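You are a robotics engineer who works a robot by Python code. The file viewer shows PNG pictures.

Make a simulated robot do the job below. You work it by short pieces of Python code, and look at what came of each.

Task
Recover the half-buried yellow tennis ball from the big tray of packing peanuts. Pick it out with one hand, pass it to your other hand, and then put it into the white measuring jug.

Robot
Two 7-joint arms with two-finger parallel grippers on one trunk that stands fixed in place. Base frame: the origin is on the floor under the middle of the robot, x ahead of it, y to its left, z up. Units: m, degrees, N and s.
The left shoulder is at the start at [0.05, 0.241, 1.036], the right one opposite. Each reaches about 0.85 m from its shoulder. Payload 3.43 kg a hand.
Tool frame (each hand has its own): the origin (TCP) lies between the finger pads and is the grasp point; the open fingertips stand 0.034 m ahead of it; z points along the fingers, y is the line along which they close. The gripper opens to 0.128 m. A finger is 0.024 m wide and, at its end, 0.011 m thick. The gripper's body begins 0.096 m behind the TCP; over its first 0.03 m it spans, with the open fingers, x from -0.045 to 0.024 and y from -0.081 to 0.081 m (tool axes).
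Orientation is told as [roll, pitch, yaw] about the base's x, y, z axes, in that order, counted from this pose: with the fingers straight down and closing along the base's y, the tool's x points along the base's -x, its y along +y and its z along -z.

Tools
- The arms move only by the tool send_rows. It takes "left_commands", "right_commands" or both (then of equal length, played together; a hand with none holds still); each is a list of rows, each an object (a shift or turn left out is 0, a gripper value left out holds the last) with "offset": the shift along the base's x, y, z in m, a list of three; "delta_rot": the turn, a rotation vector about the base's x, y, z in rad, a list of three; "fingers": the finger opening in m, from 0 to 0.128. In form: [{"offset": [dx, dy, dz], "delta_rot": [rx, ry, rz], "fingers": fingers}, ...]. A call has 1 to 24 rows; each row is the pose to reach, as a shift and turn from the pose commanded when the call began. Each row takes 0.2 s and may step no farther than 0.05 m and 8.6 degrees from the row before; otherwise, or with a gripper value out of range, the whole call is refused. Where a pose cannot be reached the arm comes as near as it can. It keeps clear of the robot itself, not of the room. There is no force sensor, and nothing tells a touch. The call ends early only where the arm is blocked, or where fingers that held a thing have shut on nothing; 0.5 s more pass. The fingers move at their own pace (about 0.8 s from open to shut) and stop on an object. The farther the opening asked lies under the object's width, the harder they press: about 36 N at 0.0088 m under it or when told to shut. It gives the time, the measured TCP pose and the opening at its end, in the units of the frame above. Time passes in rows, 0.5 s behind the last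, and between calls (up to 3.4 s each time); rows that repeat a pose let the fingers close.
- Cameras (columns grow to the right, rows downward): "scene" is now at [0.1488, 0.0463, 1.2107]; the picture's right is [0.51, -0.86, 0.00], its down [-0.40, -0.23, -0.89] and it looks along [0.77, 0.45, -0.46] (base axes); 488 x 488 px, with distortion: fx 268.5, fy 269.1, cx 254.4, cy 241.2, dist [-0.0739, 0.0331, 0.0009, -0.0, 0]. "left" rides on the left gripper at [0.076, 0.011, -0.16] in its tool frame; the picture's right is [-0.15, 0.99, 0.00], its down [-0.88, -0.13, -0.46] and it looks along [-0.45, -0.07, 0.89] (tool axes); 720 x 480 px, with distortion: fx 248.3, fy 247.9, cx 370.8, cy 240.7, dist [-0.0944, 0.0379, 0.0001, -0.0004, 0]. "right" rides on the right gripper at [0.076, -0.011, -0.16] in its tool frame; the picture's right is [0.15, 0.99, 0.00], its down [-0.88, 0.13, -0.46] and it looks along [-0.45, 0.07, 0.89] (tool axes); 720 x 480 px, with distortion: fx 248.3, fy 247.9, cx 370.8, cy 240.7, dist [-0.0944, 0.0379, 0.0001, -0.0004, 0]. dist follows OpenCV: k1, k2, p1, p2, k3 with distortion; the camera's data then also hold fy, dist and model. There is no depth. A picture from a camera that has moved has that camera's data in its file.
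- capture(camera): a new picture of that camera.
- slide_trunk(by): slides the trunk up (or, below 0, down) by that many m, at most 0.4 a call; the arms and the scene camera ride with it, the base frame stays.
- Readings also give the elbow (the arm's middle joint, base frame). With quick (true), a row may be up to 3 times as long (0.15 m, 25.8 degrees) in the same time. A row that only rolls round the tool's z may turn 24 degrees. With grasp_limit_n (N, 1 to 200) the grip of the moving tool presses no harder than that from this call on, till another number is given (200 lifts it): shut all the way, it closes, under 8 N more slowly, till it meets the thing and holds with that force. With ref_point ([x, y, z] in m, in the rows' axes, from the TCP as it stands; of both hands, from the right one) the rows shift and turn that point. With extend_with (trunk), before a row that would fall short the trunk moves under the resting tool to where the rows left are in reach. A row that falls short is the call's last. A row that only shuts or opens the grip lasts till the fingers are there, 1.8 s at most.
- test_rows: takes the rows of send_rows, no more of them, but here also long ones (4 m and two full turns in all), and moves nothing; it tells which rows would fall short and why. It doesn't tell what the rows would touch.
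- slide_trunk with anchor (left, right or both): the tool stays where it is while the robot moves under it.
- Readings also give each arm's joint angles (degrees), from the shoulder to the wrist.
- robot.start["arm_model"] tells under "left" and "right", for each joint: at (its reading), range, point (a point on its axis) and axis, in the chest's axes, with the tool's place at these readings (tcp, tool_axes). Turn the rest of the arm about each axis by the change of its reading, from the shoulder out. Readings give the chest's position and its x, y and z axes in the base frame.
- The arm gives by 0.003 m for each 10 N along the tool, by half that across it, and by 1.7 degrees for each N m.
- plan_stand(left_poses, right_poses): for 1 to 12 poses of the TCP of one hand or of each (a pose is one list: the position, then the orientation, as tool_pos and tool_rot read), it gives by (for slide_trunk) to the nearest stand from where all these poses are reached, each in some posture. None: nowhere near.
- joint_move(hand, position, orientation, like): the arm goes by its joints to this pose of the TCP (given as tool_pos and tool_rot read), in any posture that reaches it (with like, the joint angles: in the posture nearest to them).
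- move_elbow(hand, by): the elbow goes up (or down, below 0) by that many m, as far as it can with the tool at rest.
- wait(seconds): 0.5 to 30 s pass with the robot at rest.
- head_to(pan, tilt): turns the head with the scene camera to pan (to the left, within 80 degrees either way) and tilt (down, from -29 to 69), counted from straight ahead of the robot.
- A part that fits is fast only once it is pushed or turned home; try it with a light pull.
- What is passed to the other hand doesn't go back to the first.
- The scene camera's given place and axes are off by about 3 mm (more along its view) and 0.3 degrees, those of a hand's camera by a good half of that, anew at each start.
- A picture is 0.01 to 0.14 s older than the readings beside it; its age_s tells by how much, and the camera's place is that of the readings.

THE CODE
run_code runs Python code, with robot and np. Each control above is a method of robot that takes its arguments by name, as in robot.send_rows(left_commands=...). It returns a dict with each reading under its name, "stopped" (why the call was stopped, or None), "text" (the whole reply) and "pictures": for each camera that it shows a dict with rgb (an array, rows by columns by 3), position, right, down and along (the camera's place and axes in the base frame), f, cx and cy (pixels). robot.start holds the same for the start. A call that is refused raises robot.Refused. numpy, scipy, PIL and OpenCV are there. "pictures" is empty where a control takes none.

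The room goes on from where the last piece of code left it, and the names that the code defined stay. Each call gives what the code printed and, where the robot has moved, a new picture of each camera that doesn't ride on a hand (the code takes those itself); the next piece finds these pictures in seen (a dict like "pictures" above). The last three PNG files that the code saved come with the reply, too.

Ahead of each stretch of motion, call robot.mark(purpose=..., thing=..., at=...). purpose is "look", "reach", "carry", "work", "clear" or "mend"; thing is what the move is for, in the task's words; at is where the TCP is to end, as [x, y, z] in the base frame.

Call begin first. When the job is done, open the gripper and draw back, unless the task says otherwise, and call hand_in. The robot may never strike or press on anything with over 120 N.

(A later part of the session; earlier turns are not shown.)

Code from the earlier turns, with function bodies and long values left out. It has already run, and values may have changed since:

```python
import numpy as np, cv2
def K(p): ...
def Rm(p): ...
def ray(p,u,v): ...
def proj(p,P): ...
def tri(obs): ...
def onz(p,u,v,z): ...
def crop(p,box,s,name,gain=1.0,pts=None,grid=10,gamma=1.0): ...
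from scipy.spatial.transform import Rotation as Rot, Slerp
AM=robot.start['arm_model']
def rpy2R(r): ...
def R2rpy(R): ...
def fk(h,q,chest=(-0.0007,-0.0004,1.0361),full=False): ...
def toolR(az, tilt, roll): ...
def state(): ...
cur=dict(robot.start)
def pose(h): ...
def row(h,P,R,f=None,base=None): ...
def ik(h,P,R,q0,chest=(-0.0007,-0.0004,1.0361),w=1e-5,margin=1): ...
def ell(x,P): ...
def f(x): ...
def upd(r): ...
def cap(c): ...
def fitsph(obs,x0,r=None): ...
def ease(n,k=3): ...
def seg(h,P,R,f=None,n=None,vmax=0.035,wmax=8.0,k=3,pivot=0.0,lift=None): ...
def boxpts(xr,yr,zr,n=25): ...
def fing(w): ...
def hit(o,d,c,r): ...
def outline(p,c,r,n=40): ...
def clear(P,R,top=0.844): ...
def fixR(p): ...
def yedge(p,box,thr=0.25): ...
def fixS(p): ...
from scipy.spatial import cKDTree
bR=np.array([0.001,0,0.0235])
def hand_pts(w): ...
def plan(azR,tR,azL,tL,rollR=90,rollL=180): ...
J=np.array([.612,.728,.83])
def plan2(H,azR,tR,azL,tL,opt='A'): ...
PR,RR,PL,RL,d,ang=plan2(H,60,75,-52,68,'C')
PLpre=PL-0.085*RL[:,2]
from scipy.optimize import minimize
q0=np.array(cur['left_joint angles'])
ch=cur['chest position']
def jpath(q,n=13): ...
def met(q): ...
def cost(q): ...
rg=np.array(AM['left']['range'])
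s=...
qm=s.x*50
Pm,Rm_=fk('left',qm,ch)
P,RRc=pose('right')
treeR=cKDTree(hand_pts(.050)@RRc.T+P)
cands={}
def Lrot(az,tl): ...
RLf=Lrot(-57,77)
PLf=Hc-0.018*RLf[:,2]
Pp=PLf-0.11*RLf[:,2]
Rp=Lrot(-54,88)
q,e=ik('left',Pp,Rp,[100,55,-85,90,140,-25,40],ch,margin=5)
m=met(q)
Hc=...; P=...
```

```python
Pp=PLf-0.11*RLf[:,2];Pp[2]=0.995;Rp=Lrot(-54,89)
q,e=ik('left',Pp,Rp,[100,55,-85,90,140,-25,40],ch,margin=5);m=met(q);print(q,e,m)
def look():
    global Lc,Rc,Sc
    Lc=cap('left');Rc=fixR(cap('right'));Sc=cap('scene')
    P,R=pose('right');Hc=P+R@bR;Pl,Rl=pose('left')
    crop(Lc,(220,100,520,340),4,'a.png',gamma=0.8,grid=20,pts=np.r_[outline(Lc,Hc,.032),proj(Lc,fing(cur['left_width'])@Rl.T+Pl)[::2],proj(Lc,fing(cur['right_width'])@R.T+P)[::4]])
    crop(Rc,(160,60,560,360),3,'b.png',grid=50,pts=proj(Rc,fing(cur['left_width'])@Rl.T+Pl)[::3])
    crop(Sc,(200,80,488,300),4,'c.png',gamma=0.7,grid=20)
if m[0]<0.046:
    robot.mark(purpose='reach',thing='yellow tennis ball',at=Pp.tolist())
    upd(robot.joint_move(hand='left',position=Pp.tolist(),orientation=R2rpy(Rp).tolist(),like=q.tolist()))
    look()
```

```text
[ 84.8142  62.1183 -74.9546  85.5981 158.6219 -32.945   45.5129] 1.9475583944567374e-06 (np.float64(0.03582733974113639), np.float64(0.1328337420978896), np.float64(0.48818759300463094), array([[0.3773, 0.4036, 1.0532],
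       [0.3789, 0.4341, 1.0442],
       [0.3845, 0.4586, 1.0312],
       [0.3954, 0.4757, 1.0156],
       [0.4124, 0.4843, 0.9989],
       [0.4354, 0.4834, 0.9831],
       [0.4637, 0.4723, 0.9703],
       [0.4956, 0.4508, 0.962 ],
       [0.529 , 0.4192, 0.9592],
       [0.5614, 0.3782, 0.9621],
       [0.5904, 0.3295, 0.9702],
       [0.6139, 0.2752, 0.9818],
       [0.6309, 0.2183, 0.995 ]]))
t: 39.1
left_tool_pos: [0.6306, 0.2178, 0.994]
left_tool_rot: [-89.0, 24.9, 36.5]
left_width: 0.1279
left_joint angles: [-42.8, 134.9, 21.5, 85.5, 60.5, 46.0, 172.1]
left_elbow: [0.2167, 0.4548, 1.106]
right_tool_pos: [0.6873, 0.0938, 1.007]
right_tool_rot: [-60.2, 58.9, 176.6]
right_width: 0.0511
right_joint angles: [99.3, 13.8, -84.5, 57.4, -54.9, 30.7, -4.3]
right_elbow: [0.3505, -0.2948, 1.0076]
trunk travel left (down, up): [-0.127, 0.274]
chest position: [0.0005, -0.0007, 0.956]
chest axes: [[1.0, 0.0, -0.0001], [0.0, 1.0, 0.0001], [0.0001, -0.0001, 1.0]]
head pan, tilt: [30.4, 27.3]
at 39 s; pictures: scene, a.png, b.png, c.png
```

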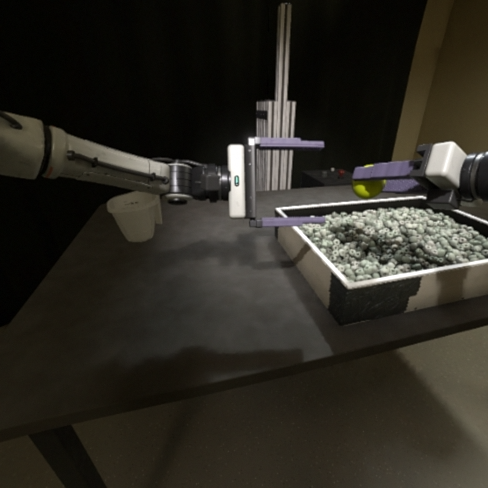

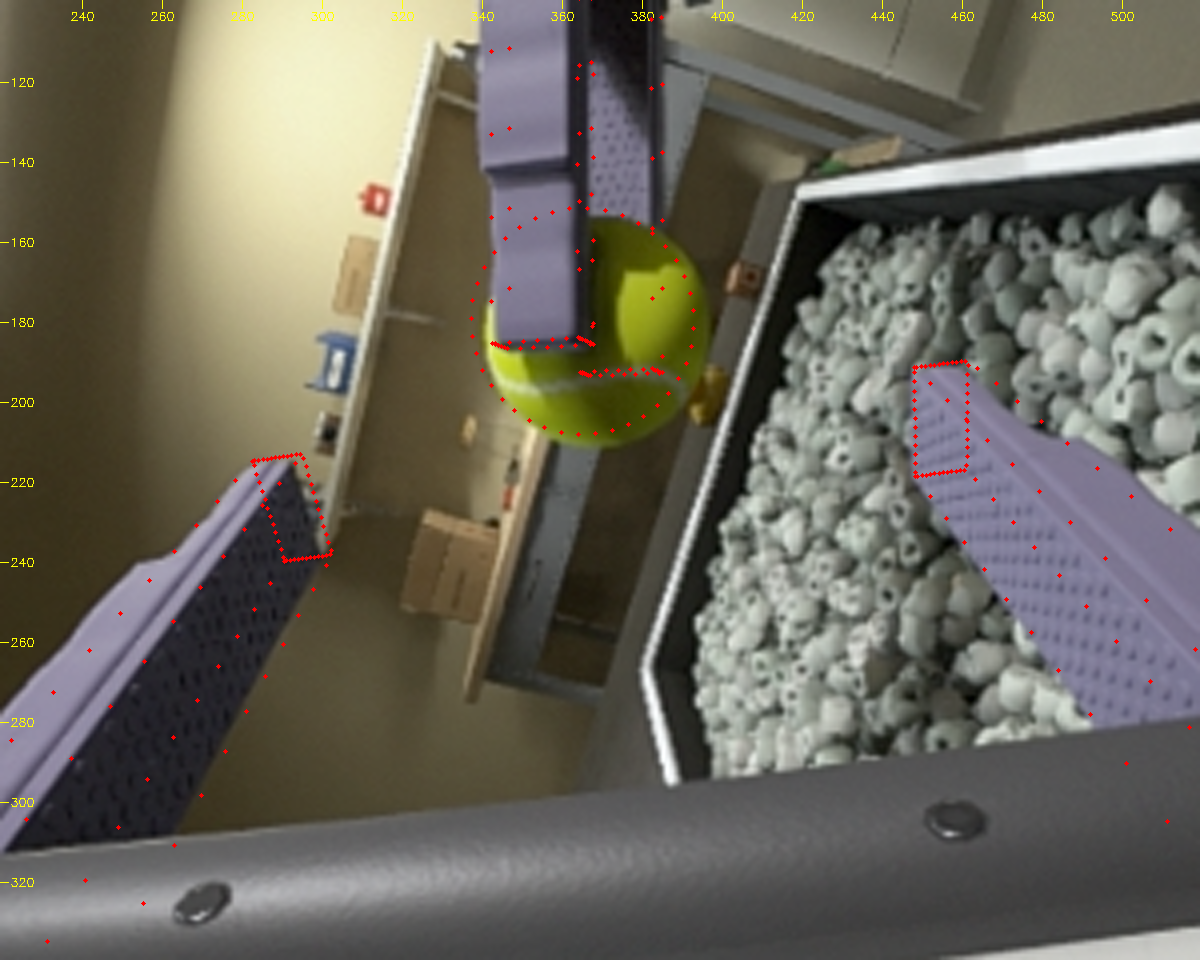

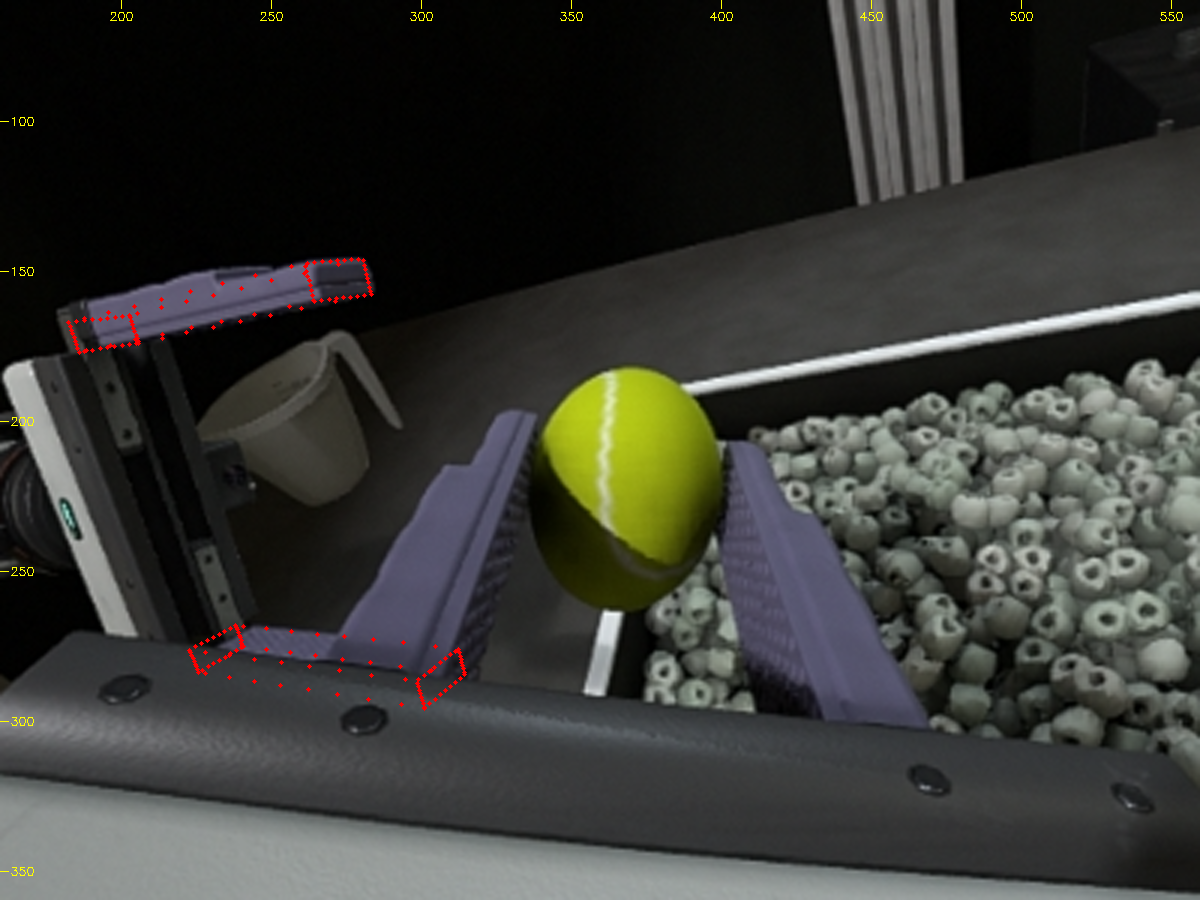

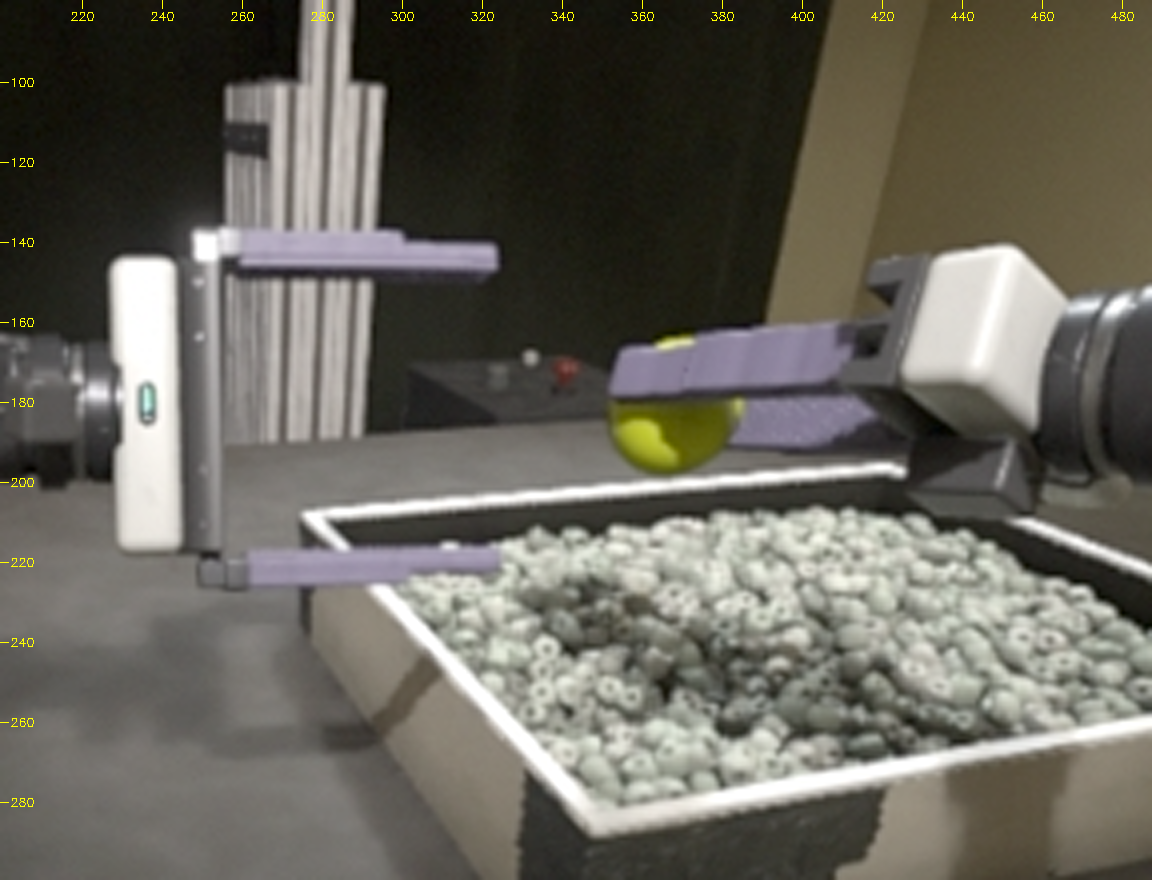

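```python
c,res=tri([(Lc,369,182),(Rc,368,222.5),(fixS(Sc),367,180.5)]);P,RRc=pose('right');print(c,res,RRc.T@(c-P))
bR=np.array([-0.002,0,0.025]);Hc=P+RRc@bR
treeR=cKDTree(hand_pts(.051)@RRc.T+P);ch=cur['chest position'];qL=cur['left_joint angles']
for az,tl in ((-57,77),(-58,82),(-60,86),(-55,70)):
    R=Lrot(az,tl);Pl=Hc-0.018*R[:,2]
    gap=min(treeR.query(hand_pts(w)@R.T+Pl-s*R[:,2])[0].min() for w,s in((.054,0),(.085,0),(.085,.02)))
    print(az,tl,round(gap,4),ik('left',Pl,R,qL,ch),robot.test_rows(left_commands=[row('left',Pl-.05*R[:,2],R),row('left',Pl,R)])['text'][:200])
RLf=Lrot(-57,77);PLf=Hc-0.018*RLf[:,2]
for roll in (0,-20,20,-90,90,180):
    RJ=toolR(41,36,roll);Rmid=Rot.from_rotvec(Rot.from_matrix(RJ@RLf.T).as_rotvec()*.55).as_matrix()@RLf
    print(roll,np.degrees(Rot.from_matrix(RJ@RLf.T).magnitude()).round(),ik('left',J-.018*RJ[:,2],RJ,[-58,132,0,30,10,50,100],ch))
    print('    ',robot.test_rows(left_commands=[row('left',PLf,RLf),row('left',PLf-.06*RLf[:,2],RLf),row('left',np.array([.66,.45,1.04]),Rmid),row('left',J-.05*RJ[:,2]+[0,0,.1],RJ),row('left',J-.018*RJ[:,2],RJ)])['text'][:260])
```

```text
[0.699  0.1153 0.9986] [0.0015959365590528058, 0.0015426518044812498, 0.0030162013938988676] [-0.0018  0.0005  0.0258]
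-57 77 0.0096 (array([-49.3666, 146.    ,  32.538 ,  81.0059,  63.116 ,  31.7083,
       171.    ]), np.float64(0.03500311036283558)) left hand would fall short: row 1, 2 (row 1: joint 2, 7 at its end (1 is at the shoulder); short by 0.041 m and 9.0 degrees; another posture of the arm reaches the last pose; with extend_with the robo
-58 82 0.0071 (array([-52.1073, 146.    ,  33.2319,  78.1791,  63.953 ,  36.5476,
       171.    ]), np.float64(0.026101392446638307)) left hand would fall short: row 1, 2 (row 1: joint 2, 7 at its end (1 is at the shoulder); short by 0.035 m and 5.0 degrees; another posture of the arm reaches the last pose; with extend_with the robo
-60 86 0.0057 (array([-55.1013, 146.    ,  34.2001,  75.3319,  64.5445,  41.4696,
       171.    ]), np.float64(0.022850727716451327)) left hand would fall short: row 1, 2 (row 1: joint 2, 7 at its end (1 is at the shoulder); short by 0.029 m and 4.0 degrees; another posture of the arm reaches the last pose; with extend_with the robo
-55 70 0.0128 (array([-46.064 , 146.    ,  32.3954,  84.9421,  62.38  ,  24.191 ,
       171.    ]), np.float64(0.04798734822613634)) left hand would fall short: row 1, 2 (row 1: joint 2, 7 at its end (1 is at the shoulder); short by 0.051 m and 15.0 degrees; another posture of the arm reaches the last pose; with extend_with the rob
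0 94.0 (array([-64.9773, 146.    , -35.7964,  28.0378,  25.7872,  48.7639,
       171.    ]), np.float64(0.005479930172702137))
     left hand would fall short: row 1, 2, 3, 4, 5 (row 1: joint 2, 7 at its end (1 is at the shoulder); short by 0.071 m and 9.0 degrees; another posture of the arm reaches the last pose; with extend_with the robot looks for a place from which the rows are in reac
-20 103.0 (array([-62.1078, 144.0839, -23.5833,  29.9466,   7.1349,  46.4957,
       157.9371]), np.float64(3.2343928975772986e-06))
     left hand would fall short: row 1, 2, 3, 4, 5 (row 1: joint 2, 7 at its end (1 is at the shoulder); short by 0.071 m and 9.0 degrees; another posture of the arm reaches the last pose; with extend_with the robot looks for a place from which the rows are in reac
20 87.0 (array([-60.044 , 146.    , -39.8584,  39.5777,  42.4763,  41.691 ,
       171.    ]), np.float64(0.03404182788574805))
     left hand would fall short: row 1, 2, 3, 4, 5 (row 1: joint 2, 7 at its end (1 is at the shoulder); short by 0.071 m and 9.0 degrees; another posture of the arm reaches the last pose; with extend_with the robot looks for a place from which the rows are in reac
-90 148.0 (array([-61.0645, 141.5886, -14.1985,  29.8979,  -5.4333,  46.483 ,
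        91.675 ]), np.float64(1.0714492844796155e-06))
     left hand would fall short: row 1, 2, 3, 4, 5 (row 1: joint 2, 7 at its end (1 is at the shoulder); short by 0.071 m and 9.0 degrees; another posture of the arm reaches the last pose; with extend_with the robot looks for a place from which the rows are in reac
90 93.0 (array([-64.9985, 129.0375,  39.4127,  29.9272, 114.8103, -54.1824,
       105.7552]), np.float64(2.468680178484843e-05))
     left hand would fall short: row 1, 2, 3, 4, 5 (row 1: joint 2, 7 at its end (1 is at the shoulder); short by 0.071 m and 9.0 degrees; another posture of the arm reaches the last pose; with extend_with the robot looks for a place from which the rows are in reac
180 146.0 (array([-60.4981, 138.5231,  -2.7013,  29.852 , -20.1965,  47.2195,
         5.9622]), np.float64(4.444700630470799e-06))
     left hand would fall short: row 1, 2, 3, 4, 5 (row 1: joint 2, 7 at its end (1 is at the shoulder); short by 0.071 m and 9.0 degrees; another posture of the arm reaches the last pose; with extend_with the robot looks for a place from which the rows are in reac
at 39 s; pictures: scene
```

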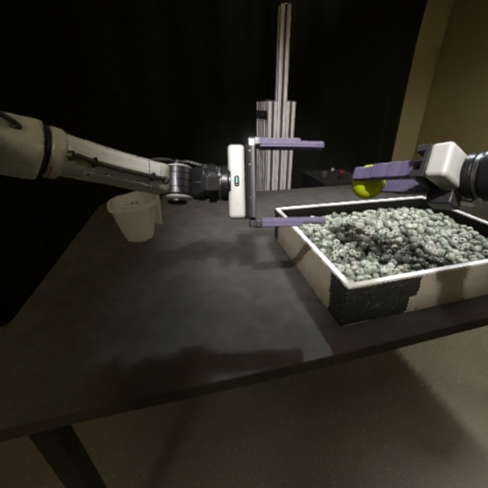

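```python
Pl0,Rl0=pose('left')
def slerp(Ra,Rb,s): return Rot.from_rotvec(Rot.from_matrix(Rb@Ra.T).as_rotvec()*s).as_matrix()@Ra
def atr(R):
    z=R[:,2];az=np.degrees(np.arctan2(z[1],z[0]));tl=np.degrees(np.arccos(-z[2]));M=toolR(az,tl,0).T@R
    return az,tl,-np.degrees(np.arctan2(M[1,0],M[0,0]))
print(atr(Rl0),atr(toolR(10,20,30)),atr(RRc))
a0_=np.array(atr(Rl0))
for roll in (0,-10,-20,-30,-90,-180,90,180):
    tgt=np.array([41,36,roll]);RJ=toolR(*tgt);PJ=J-.05*RJ[:,2]+[0,0,.1]
    W0=Pl0-.236*Rl0[:,2];W1=PJ-.236*RJ[:,2];rows=[];q=qL;qs=[]
    for s in np.linspace(0,1,9)[1:]:
        R=toolR(*(a0_+(tgt-a0_)*s));Pp=W0+(W1-W0)*s+.236*R[:,2];rows.append(row('left',Pp,R));q,e=ik('left',Pp,R,q,ch,margin=0);qs.append(np.r_[q.round(),round(e*1000)])
    rows.append(row('left',J-.018*RJ[:,2],RJ));q,e=ik('left',J-.018*RJ[:,2],RJ,q,ch,margin=0);qs.append(np.r_[q.round(),round(e*1000)])
    print(roll,robot.test_rows(left_commands=rows)['text'][:200]);print(np.array(qs)[[1,3,5,7,8]])
```

```text
(np.float64(-53.92107098950012), np.float64(89.09296414988324), np.float64(114.90333302192211)) (np.float64(9.999999999999996), np.float64(20.00000000000001), np.float64(30.000000000000004)) (np.float64(60.47718597874432), np.float64(75.12544421066507), np.float64(152.36931022022742))
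0 left hand would fall short: row 5, 6, 7, 8, 9 (row 5: joint 2, 7 at its end (1 is at the shoulder); short by 0.022 m and 5.0 degrees; another posture of the arm reaches the last pose; with extend_with
[[ -37.  137.   12.   78.   53.   29.  160.    0.]
 [ -35.  147.   -7.   67.   41.   25.  164.    0.]
 [ -39.  147.  -18.   52.   17.   34.  172.   16.]
 [ -66.  147. -101.   12.   89.   73.  172.    5.]
 [ -65.  147.  -37.   29.   26.   48.  172.    2.]]
-10 left hand would fall short: row 6, 7, 8 (row 6: joint 2, 7 at its end (1 is at the shoulder); short by 0.052 m and 12.0 degrees; another posture of the arm reaches the last pose; with extend_with the 
[[-37. 137.  12.  78.  52.  29. 158.   0.]
 [-35. 147.  -7.  67.  41.  25. 159.   0.]
 [-39. 147. -15.  51.   9.  35. 172.   8.]
 [-58. 144. -22.  11.   2.  68. 170.   0.]
 [-62. 143. -20.  30.   2.  46. 169.   0.]]
-20 every row is in reach
[[-37. 137.  13.  78.  51.  29. 156.   0.]
 [-35. 147.  -6.  67.  39.  25. 155.   0.]
 [-39. 147. -13.  51.   1.  35. 172.   0.]
 [-58. 143. -16.  11.  -4.  68. 160.   0.]
 [-61. 142. -16.  30.  -4.  46. 161.   0.]]
-30 every row is in reach
[[-37. 136.  13.  78.  51.  28. 154.   0.]
 [-35. 146.  -6.  67.  38.  24. 150.   0.]
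 [-39. 147. -13.  51.   1.  34. 165.   0.]
 [-58. 143. -16.  11.  -5.  68. 151.   0.]
 [-61. 142. -15.  30.  -4.  46. 151.   0.]]
-90 every row is in reach
[[-38. 134.  16.  78.  46.  27. 141.   0.]
 [-35. 143.  -1.  67.  28.  23. 127.   0.]
 [-39. 147. -13.  51.   1.  35. 119.   0.]
 [-58. 143. -14.  11.  -6.  68.  91.   0.]
 [-61. 142. -14.  30.  -6.  46.  92.   0.]]
-180 left hand would fall short: row 6 (row 6: joint 1 at its end (1 is at the shoulder); short by 0.059 m and 300.0 degrees; another posture of the arm reaches the last pose; with extend_with the robot lo
[[-39. 132.  20.  78.  38.  25. 124.   0.]
 [-35. 139.   6.  67.  10.  21.  93.   0.]
 [-39. 143.  -5.  51. -14.  35.  59.   0.]
 [-58. 142.  -1.  10. -20.  69.   2.   0.]
 [-60. 138.  -2.  30. -21.  47.   6.   0.]]
90 left hand would fall short: row 3, 4, 5, 6, 7, 8, 9 (row 3: joint 2, 7 at its end (1 is at the shoulder); short by 0.074 m and 14.0 degrees; another posture of the arm reaches the last pose; with exte
[[-35. 147.  -2.  79.  74.  38. 172.   2.]
 [-33. 147. -10.  77.  76.  19. 172.  26.]
 [-30. 147. -17.  77.  81.   2. 172.  58.]
 [-59. 139.  28.  11. 131. -70.  94.   0.]
 [-62. 132.  25.  30. 128. -51. 104.   0.]]
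180 left hand would fall short: row 1, 2, 3, 4, 5, 6, 7, 8, 9 (row 1: joint 2, 7 at its end (1 is at the shoulder); short by 0.03 m and 7.0 degrees; another posture of the arm reaches the last pose; with 
[[-34. 143.   2.  88.  90.  31. 172.  28.]
 [-47. 122.  44.  67. 123. -30. 135.   0.]
 [-43. 129.  30.  51. 120. -44. 168.   0.]
 [-63. 140.   3.   2. 164. -72. 172.  23.]
 [-66. 135.   5.  20. 164. -53. 172.  28.]]
at 39 s; pictures: scene
```

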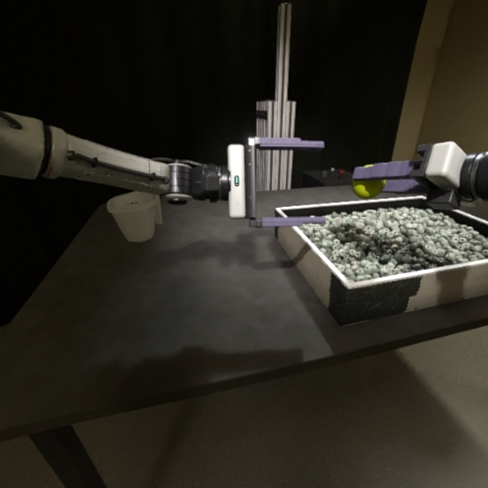

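```python
H=np.array([0.668,0.168,0.998])
PR,RR,PL,RL,d,ang=plan2(H,61,78,-52,88,'C');print(d,ang,atr(RL),atr(RR))
print(ik('left',PL,RL,qL,ch),ik('right',PR,RR,cur['right_joint angles'],ch))
Pl0,Rl0=pose('left');Pr0,Rr0=pose('right');Hc=Pr0+Rr0@bR
rl=[];rr=[]
for s in ease(9,3):
    sr=min(1,s*1.6)
    Rl=slerp(Rl0,RL,sr);Rr=slerp(Rr0,RR,sr);Pl=Pl0+(PL-Pl0)*s;b=Hc+(H-Hc)*s;Pr=b-Rr@bR;w=0.128+(0.088-0.128)*s
    rl.append(row('left',Pl,Rl,w));rr.append(row('right',Pr,Rr))
    print(Rl.T@(b-Pl),round(w,3),cKDTree(hand_pts(.051)@Rr.T+Pr).query(hand_pts(w)@Rl.T+Pl)[0].min().round(4))
t=robot.test_rows(left_commands=rl,right_commands=rr)['text'];print(t)
if t.startswith('every'):
    robot.mark(purpose='reach',thing='yellow tennis ball, passed to the other hand',at=PL.tolist())
    upd(robot.send_rows(left_commands=rl,right_commands=rr));look()
    P,R=pose('right');Pl,Rl=pose('left');print('ball in left',Rl.T@(P+R@bR-Pl))
```

```text
0.013003377780808956 112.00601206248126 (np.float64(-52.0), np.float64(88.0), np.float64(103.79798766760904)) (np.float64(60.999999999999986), np.float64(78.0), np.float64(172.8546295608143))
(array([-46.4181, 139.2501,  27.1864,  83.6715,  63.7157,  39.4825,
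       160.2217]), np.float64(1.0434659281862368e-06)) (array([ 99.7826,  11.2982, -87.4015,  64.4813, -63.7939,  21.3729,
       -12.5266]), np.float64(7.880396461726256e-07))
[ 0.0082 -0.0037  0.1179] 0.126 0.0634
[ 0.0078 -0.0036  0.1078] 0.122 0.0541
[ 0.0071 -0.0035  0.0928] 0.117 0.0425
[ 0.0061 -0.0031  0.0778] 0.111 0.0356
[ 0.005  -0.0027  0.0628] 0.105 0.0349
[ 0.0034 -0.0018  0.0478] 0.099 0.0339
[ 0.0017 -0.0009  0.0329] 0.094 0.0319
[ 0.0006 -0.0003  0.023 ] 0.09 0.0306
[-0.     0.     0.018] 0.088 0.03
every row is in reach
t: 41.6
left_tool_pos: [0.6564, 0.1823, 0.9996]
left_tool_rot: [-87.7, 13.8, 38.5]
left_width: 0.0871
left_joint angles: [-46.4, 139.4, 27.2, 83.3, 63.2, 39.4, 160.9]
left_elbow: [0.2373, 0.4362, 1.1089]
right_tool_pos: [0.6572, 0.1477, 1.0056]
right_tool_rot: [-31.1, 75.7, -151.2]
right_width: 0.051
right_joint angles: [100.1, 11.2, -87.9, 64.5, -64.0, 21.2, -11.5]
right_elbow: [0.3529, -0.2832, 1.0136]
left joints allow a turn about the tool's z of: [360.0, -10.0]
right joints allow a turn about the tool's z of: [270.0, -160.0]
trunk travel left (down, up): [-0.127, 0.274]
chest position: [0.0004, -0.0006, 0.956]
chest axes: [[1.0, 0.0, -0.0001], [0.0, 1.0, 0.0], [0.0001, 0.0, 1.0]]
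head pan, tilt: [30.4, 27.3]
ball in left [-0.0015  0.0002  0.0183]
at 42 s; pictures: scene, a.png, b.png, c.png
```

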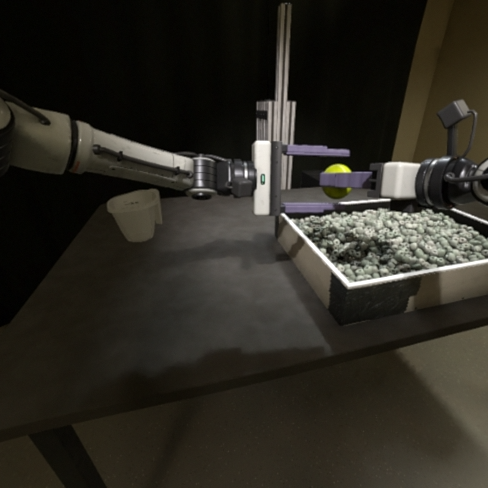

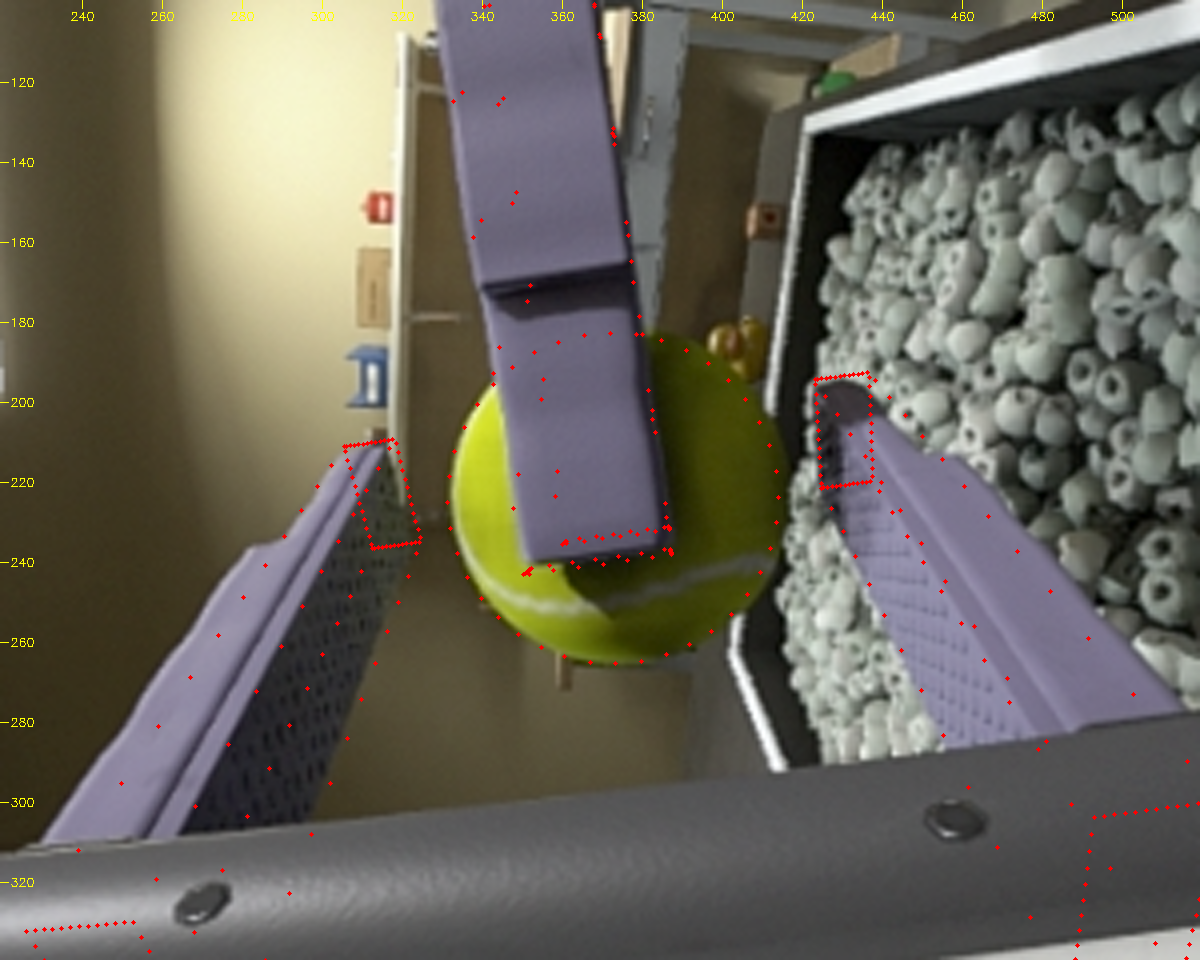

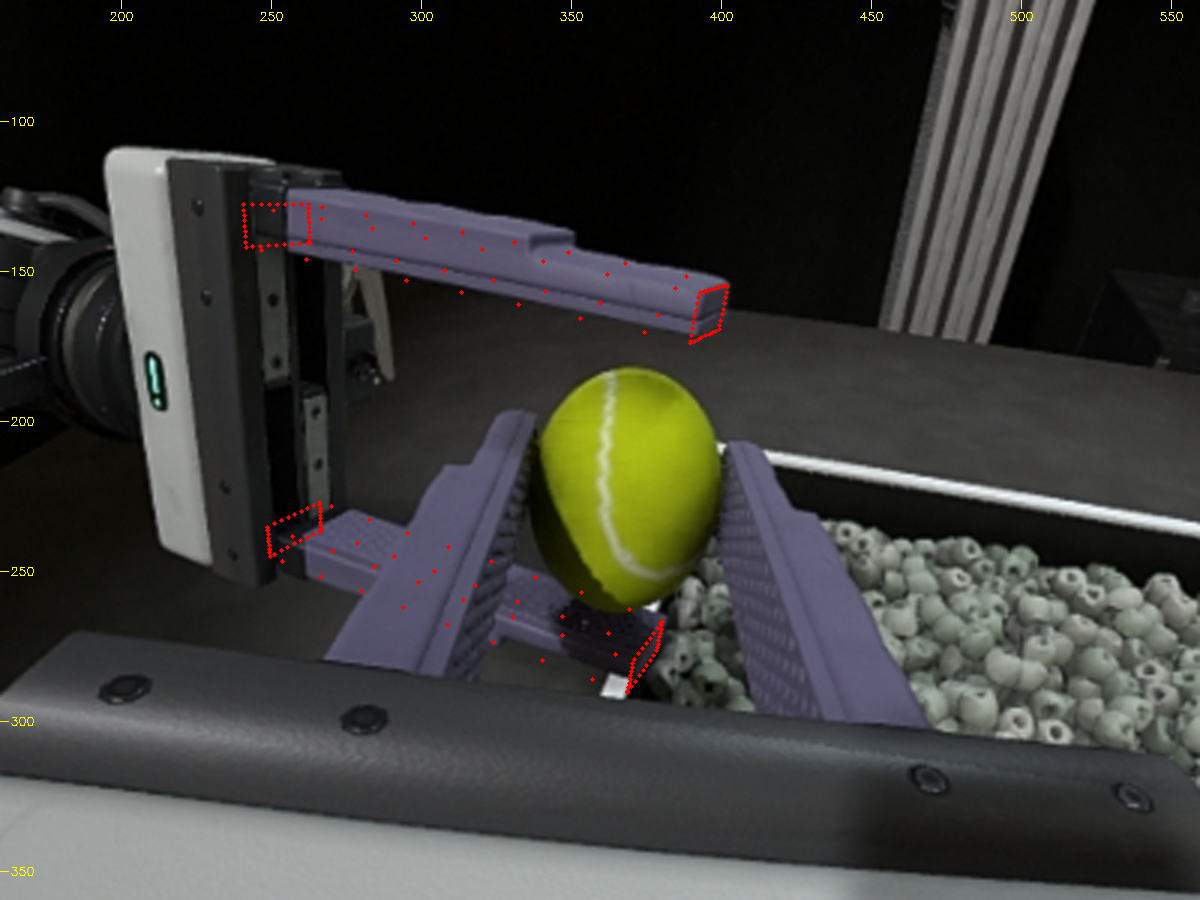

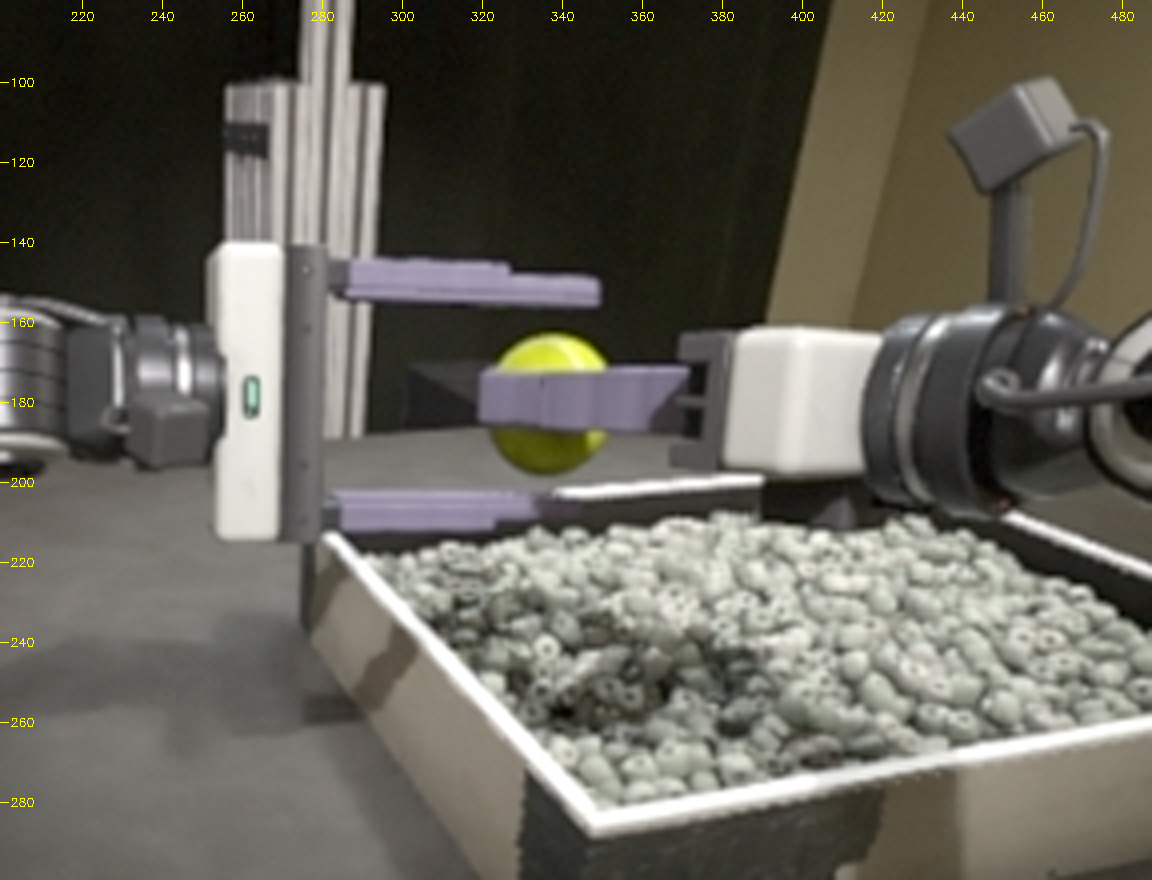

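```python
robot.mark(purpose='reach',thing='yellow tennis ball, passed to the other hand',at=cur['left_tool_pos'])
upd(robot.send_rows(left_commands=[{'fingers':0.036}],grasp_limit_n=12));look()
```

```text
t: 44.6
left_tool_pos: [0.6571, 0.1834, 0.9982]
left_tool_rot: [-87.8, 13.9, 38.5]
left_width: 0.0511
left_joint angles: [-46.5, 139.3, 27.3, 83.5, 63.3, 39.3, 160.7]
left_elbow: [0.2365, 0.4368, 1.1074]
right_tool_pos: [0.6561, 0.1478, 1.0066]
right_tool_rot: [-31.0, 76.0, -151.1]
right_width: 0.0512
right_joint angles: [100.2, 11.3, -87.8, 64.5, -64.1, 21.1, -11.5]
right_elbow: [0.3529, -0.2832, 1.0136]
left joints allow a turn about the tool's z of: [360.0, -10.0]
trunk travel left (down, up): [-0.127, 0.274]
chest position: [0.0004, -0.0006, 0.956]
chest axes: [[1.0, 0.0, -0.0001], [0.0, 1.0, 0.0], [0.0001, 0.0, 1.0]]
head pan, tilt: [30.4, 27.3]
at 45 s; pictures: scene, a.png, b.png, c.png
```

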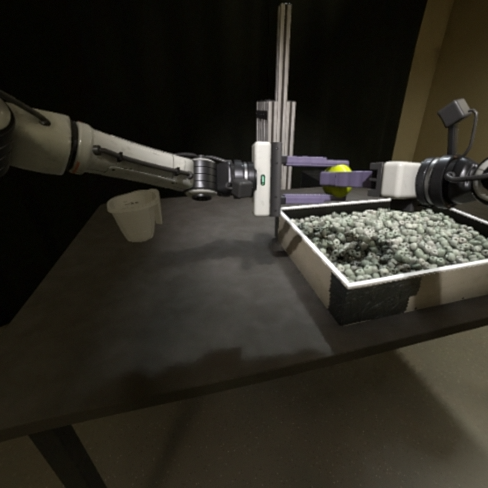

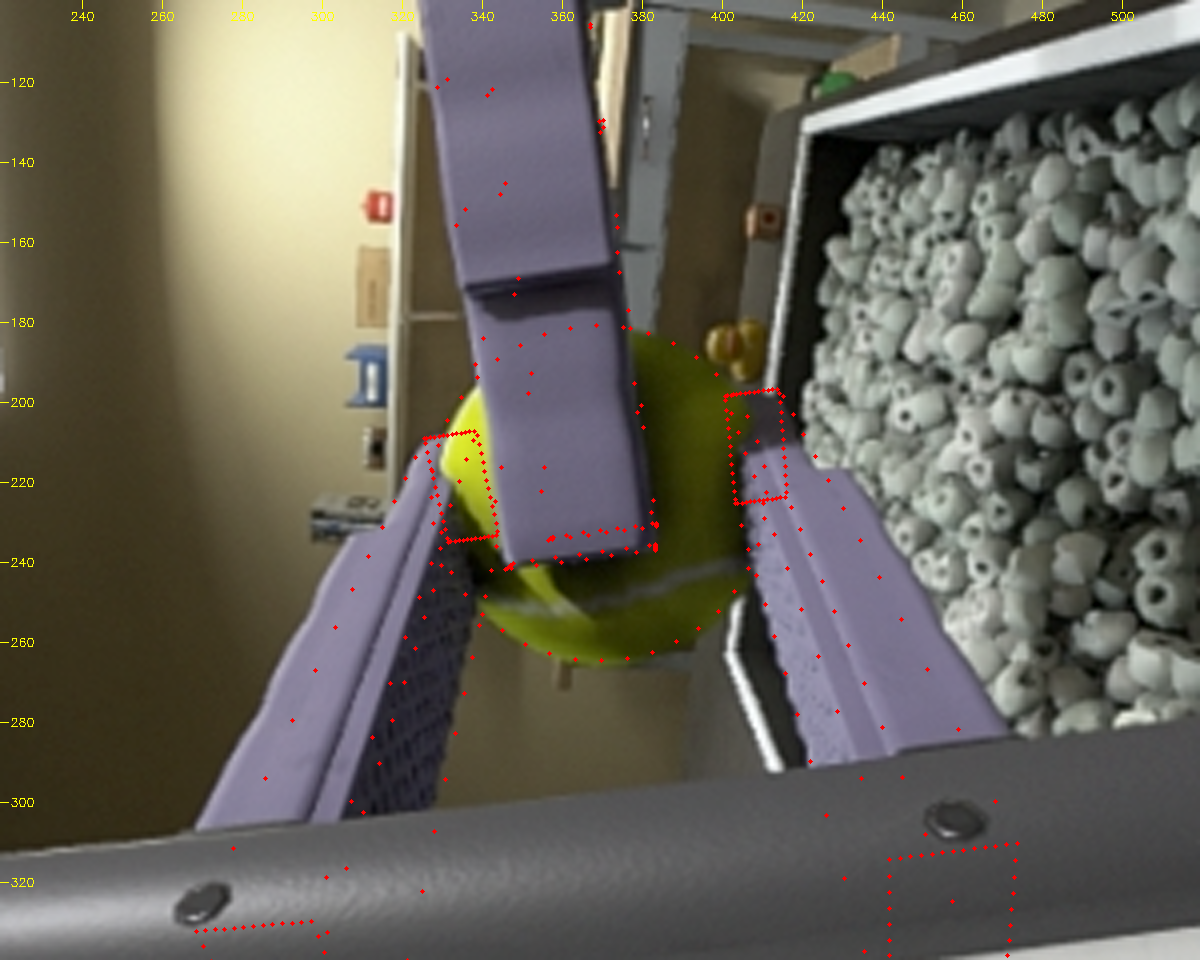

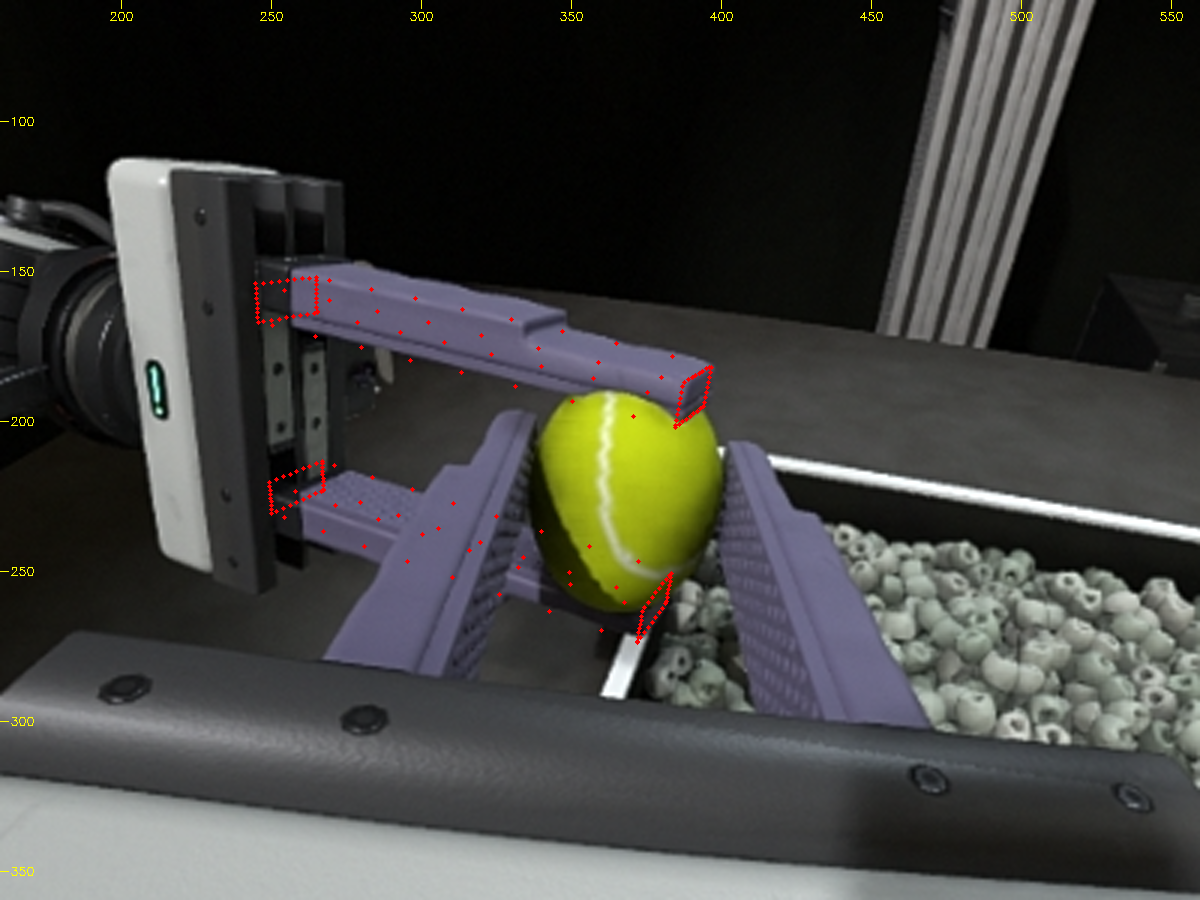

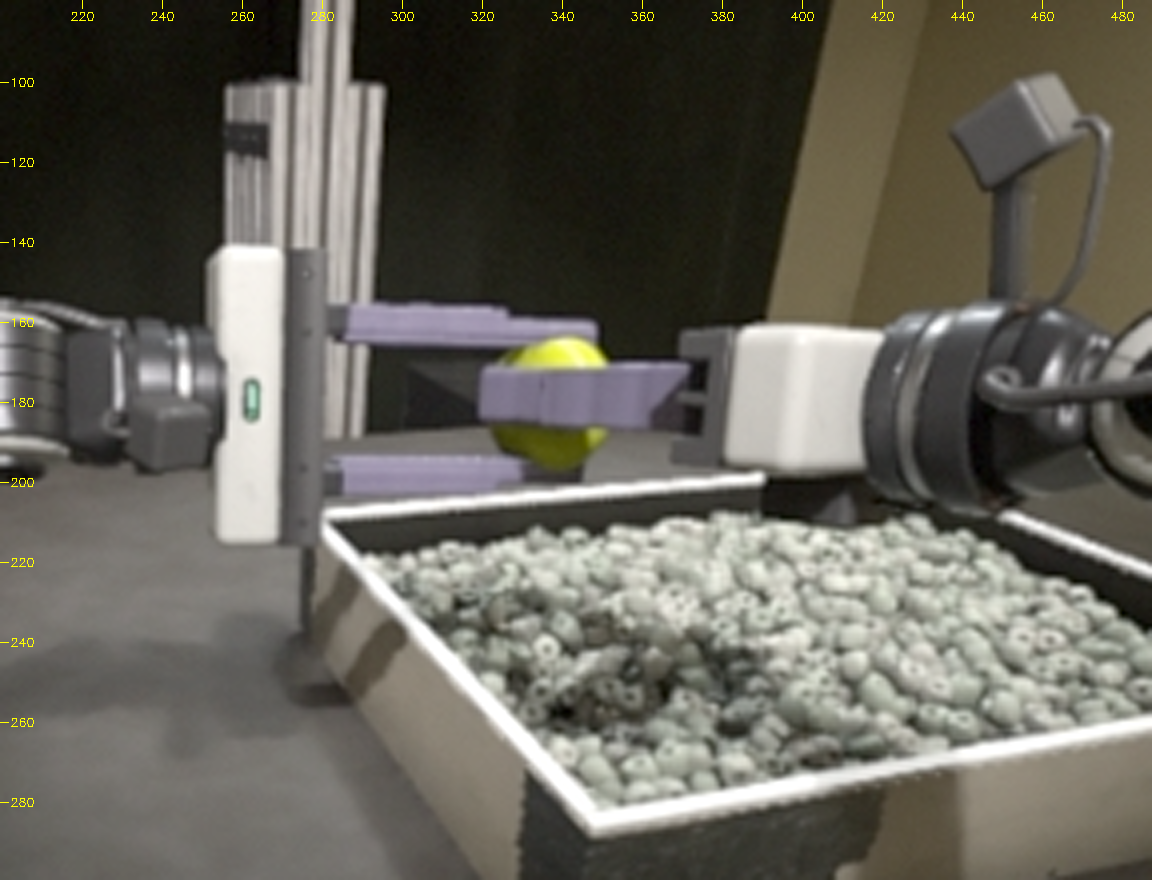

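```python
P,R=pose('right');Pb=P-0.13*R[:,2]+[0,0,0.01]
robot.mark(purpose='clear',thing='yellow tennis ball',at=Pb.tolist())
rows=[{'fingers':0.088}]+seg('right',Pb,R,n=6,k=3)
t=robot.test_rows(right_commands=rows)['text'];print(t)
if t.startswith('every'):
    upd(robot.send_rows(right_commands=rows))
    Lc=cap('left');Rc=fixR(cap('right'));Sc=cap('scene');Pl,Rl=pose('left');bL=np.array([-0.001,0,0.019])
    crop(Lc,(220,100,520,340),4,'a.png',gamma=0.8,grid=20,pts=outline(Lc,Pl+Rl@bL,.032))
    crop(Rc,(160,20,560,320),3,'b.png',grid=50,pts=outline(Rc,Pl+Rl@bL,.032))
    crop(Sc,(100,175,180,255),12,'c.png',gain=1.8)
```

```text
every row is in reach
t: 46.9
left_tool_pos: [0.6573, 0.1836, 0.9987]
left_tool_rot: [-87.7, 13.7, 38.4]
left_width: 0.0511
left_joint angles: [-46.5, 139.4, 27.3, 83.3, 63.1, 39.5, 160.8]
left_elbow: [0.2365, 0.4368, 1.1074]
right_tool_pos: [0.5951, 0.0367, 1.042]
right_tool_rot: [-31.0, 76.0, -151.2]
right_width: 0.0879
right_joint angles: [107.6, 34.7, -90.3, 90.4, -65.4, 21.7, -2.8]
right_elbow: [0.3016, -0.4005, 1.0409]
right joints allow a turn about the tool's z of: [280.0, -170.0]
trunk travel left (down, up): [-0.127, 0.274]
chest position: [0.0005, -0.0006, 0.956]
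chest axes: [[1.0, 0.0, -0.0001], [0.0, 1.0, 0.0], [0.0001, 0.0, 1.0]]
head pan, tilt: [30.4, 27.3]
at 47 s; pictures: scene, a.png, b.png, c.png
```

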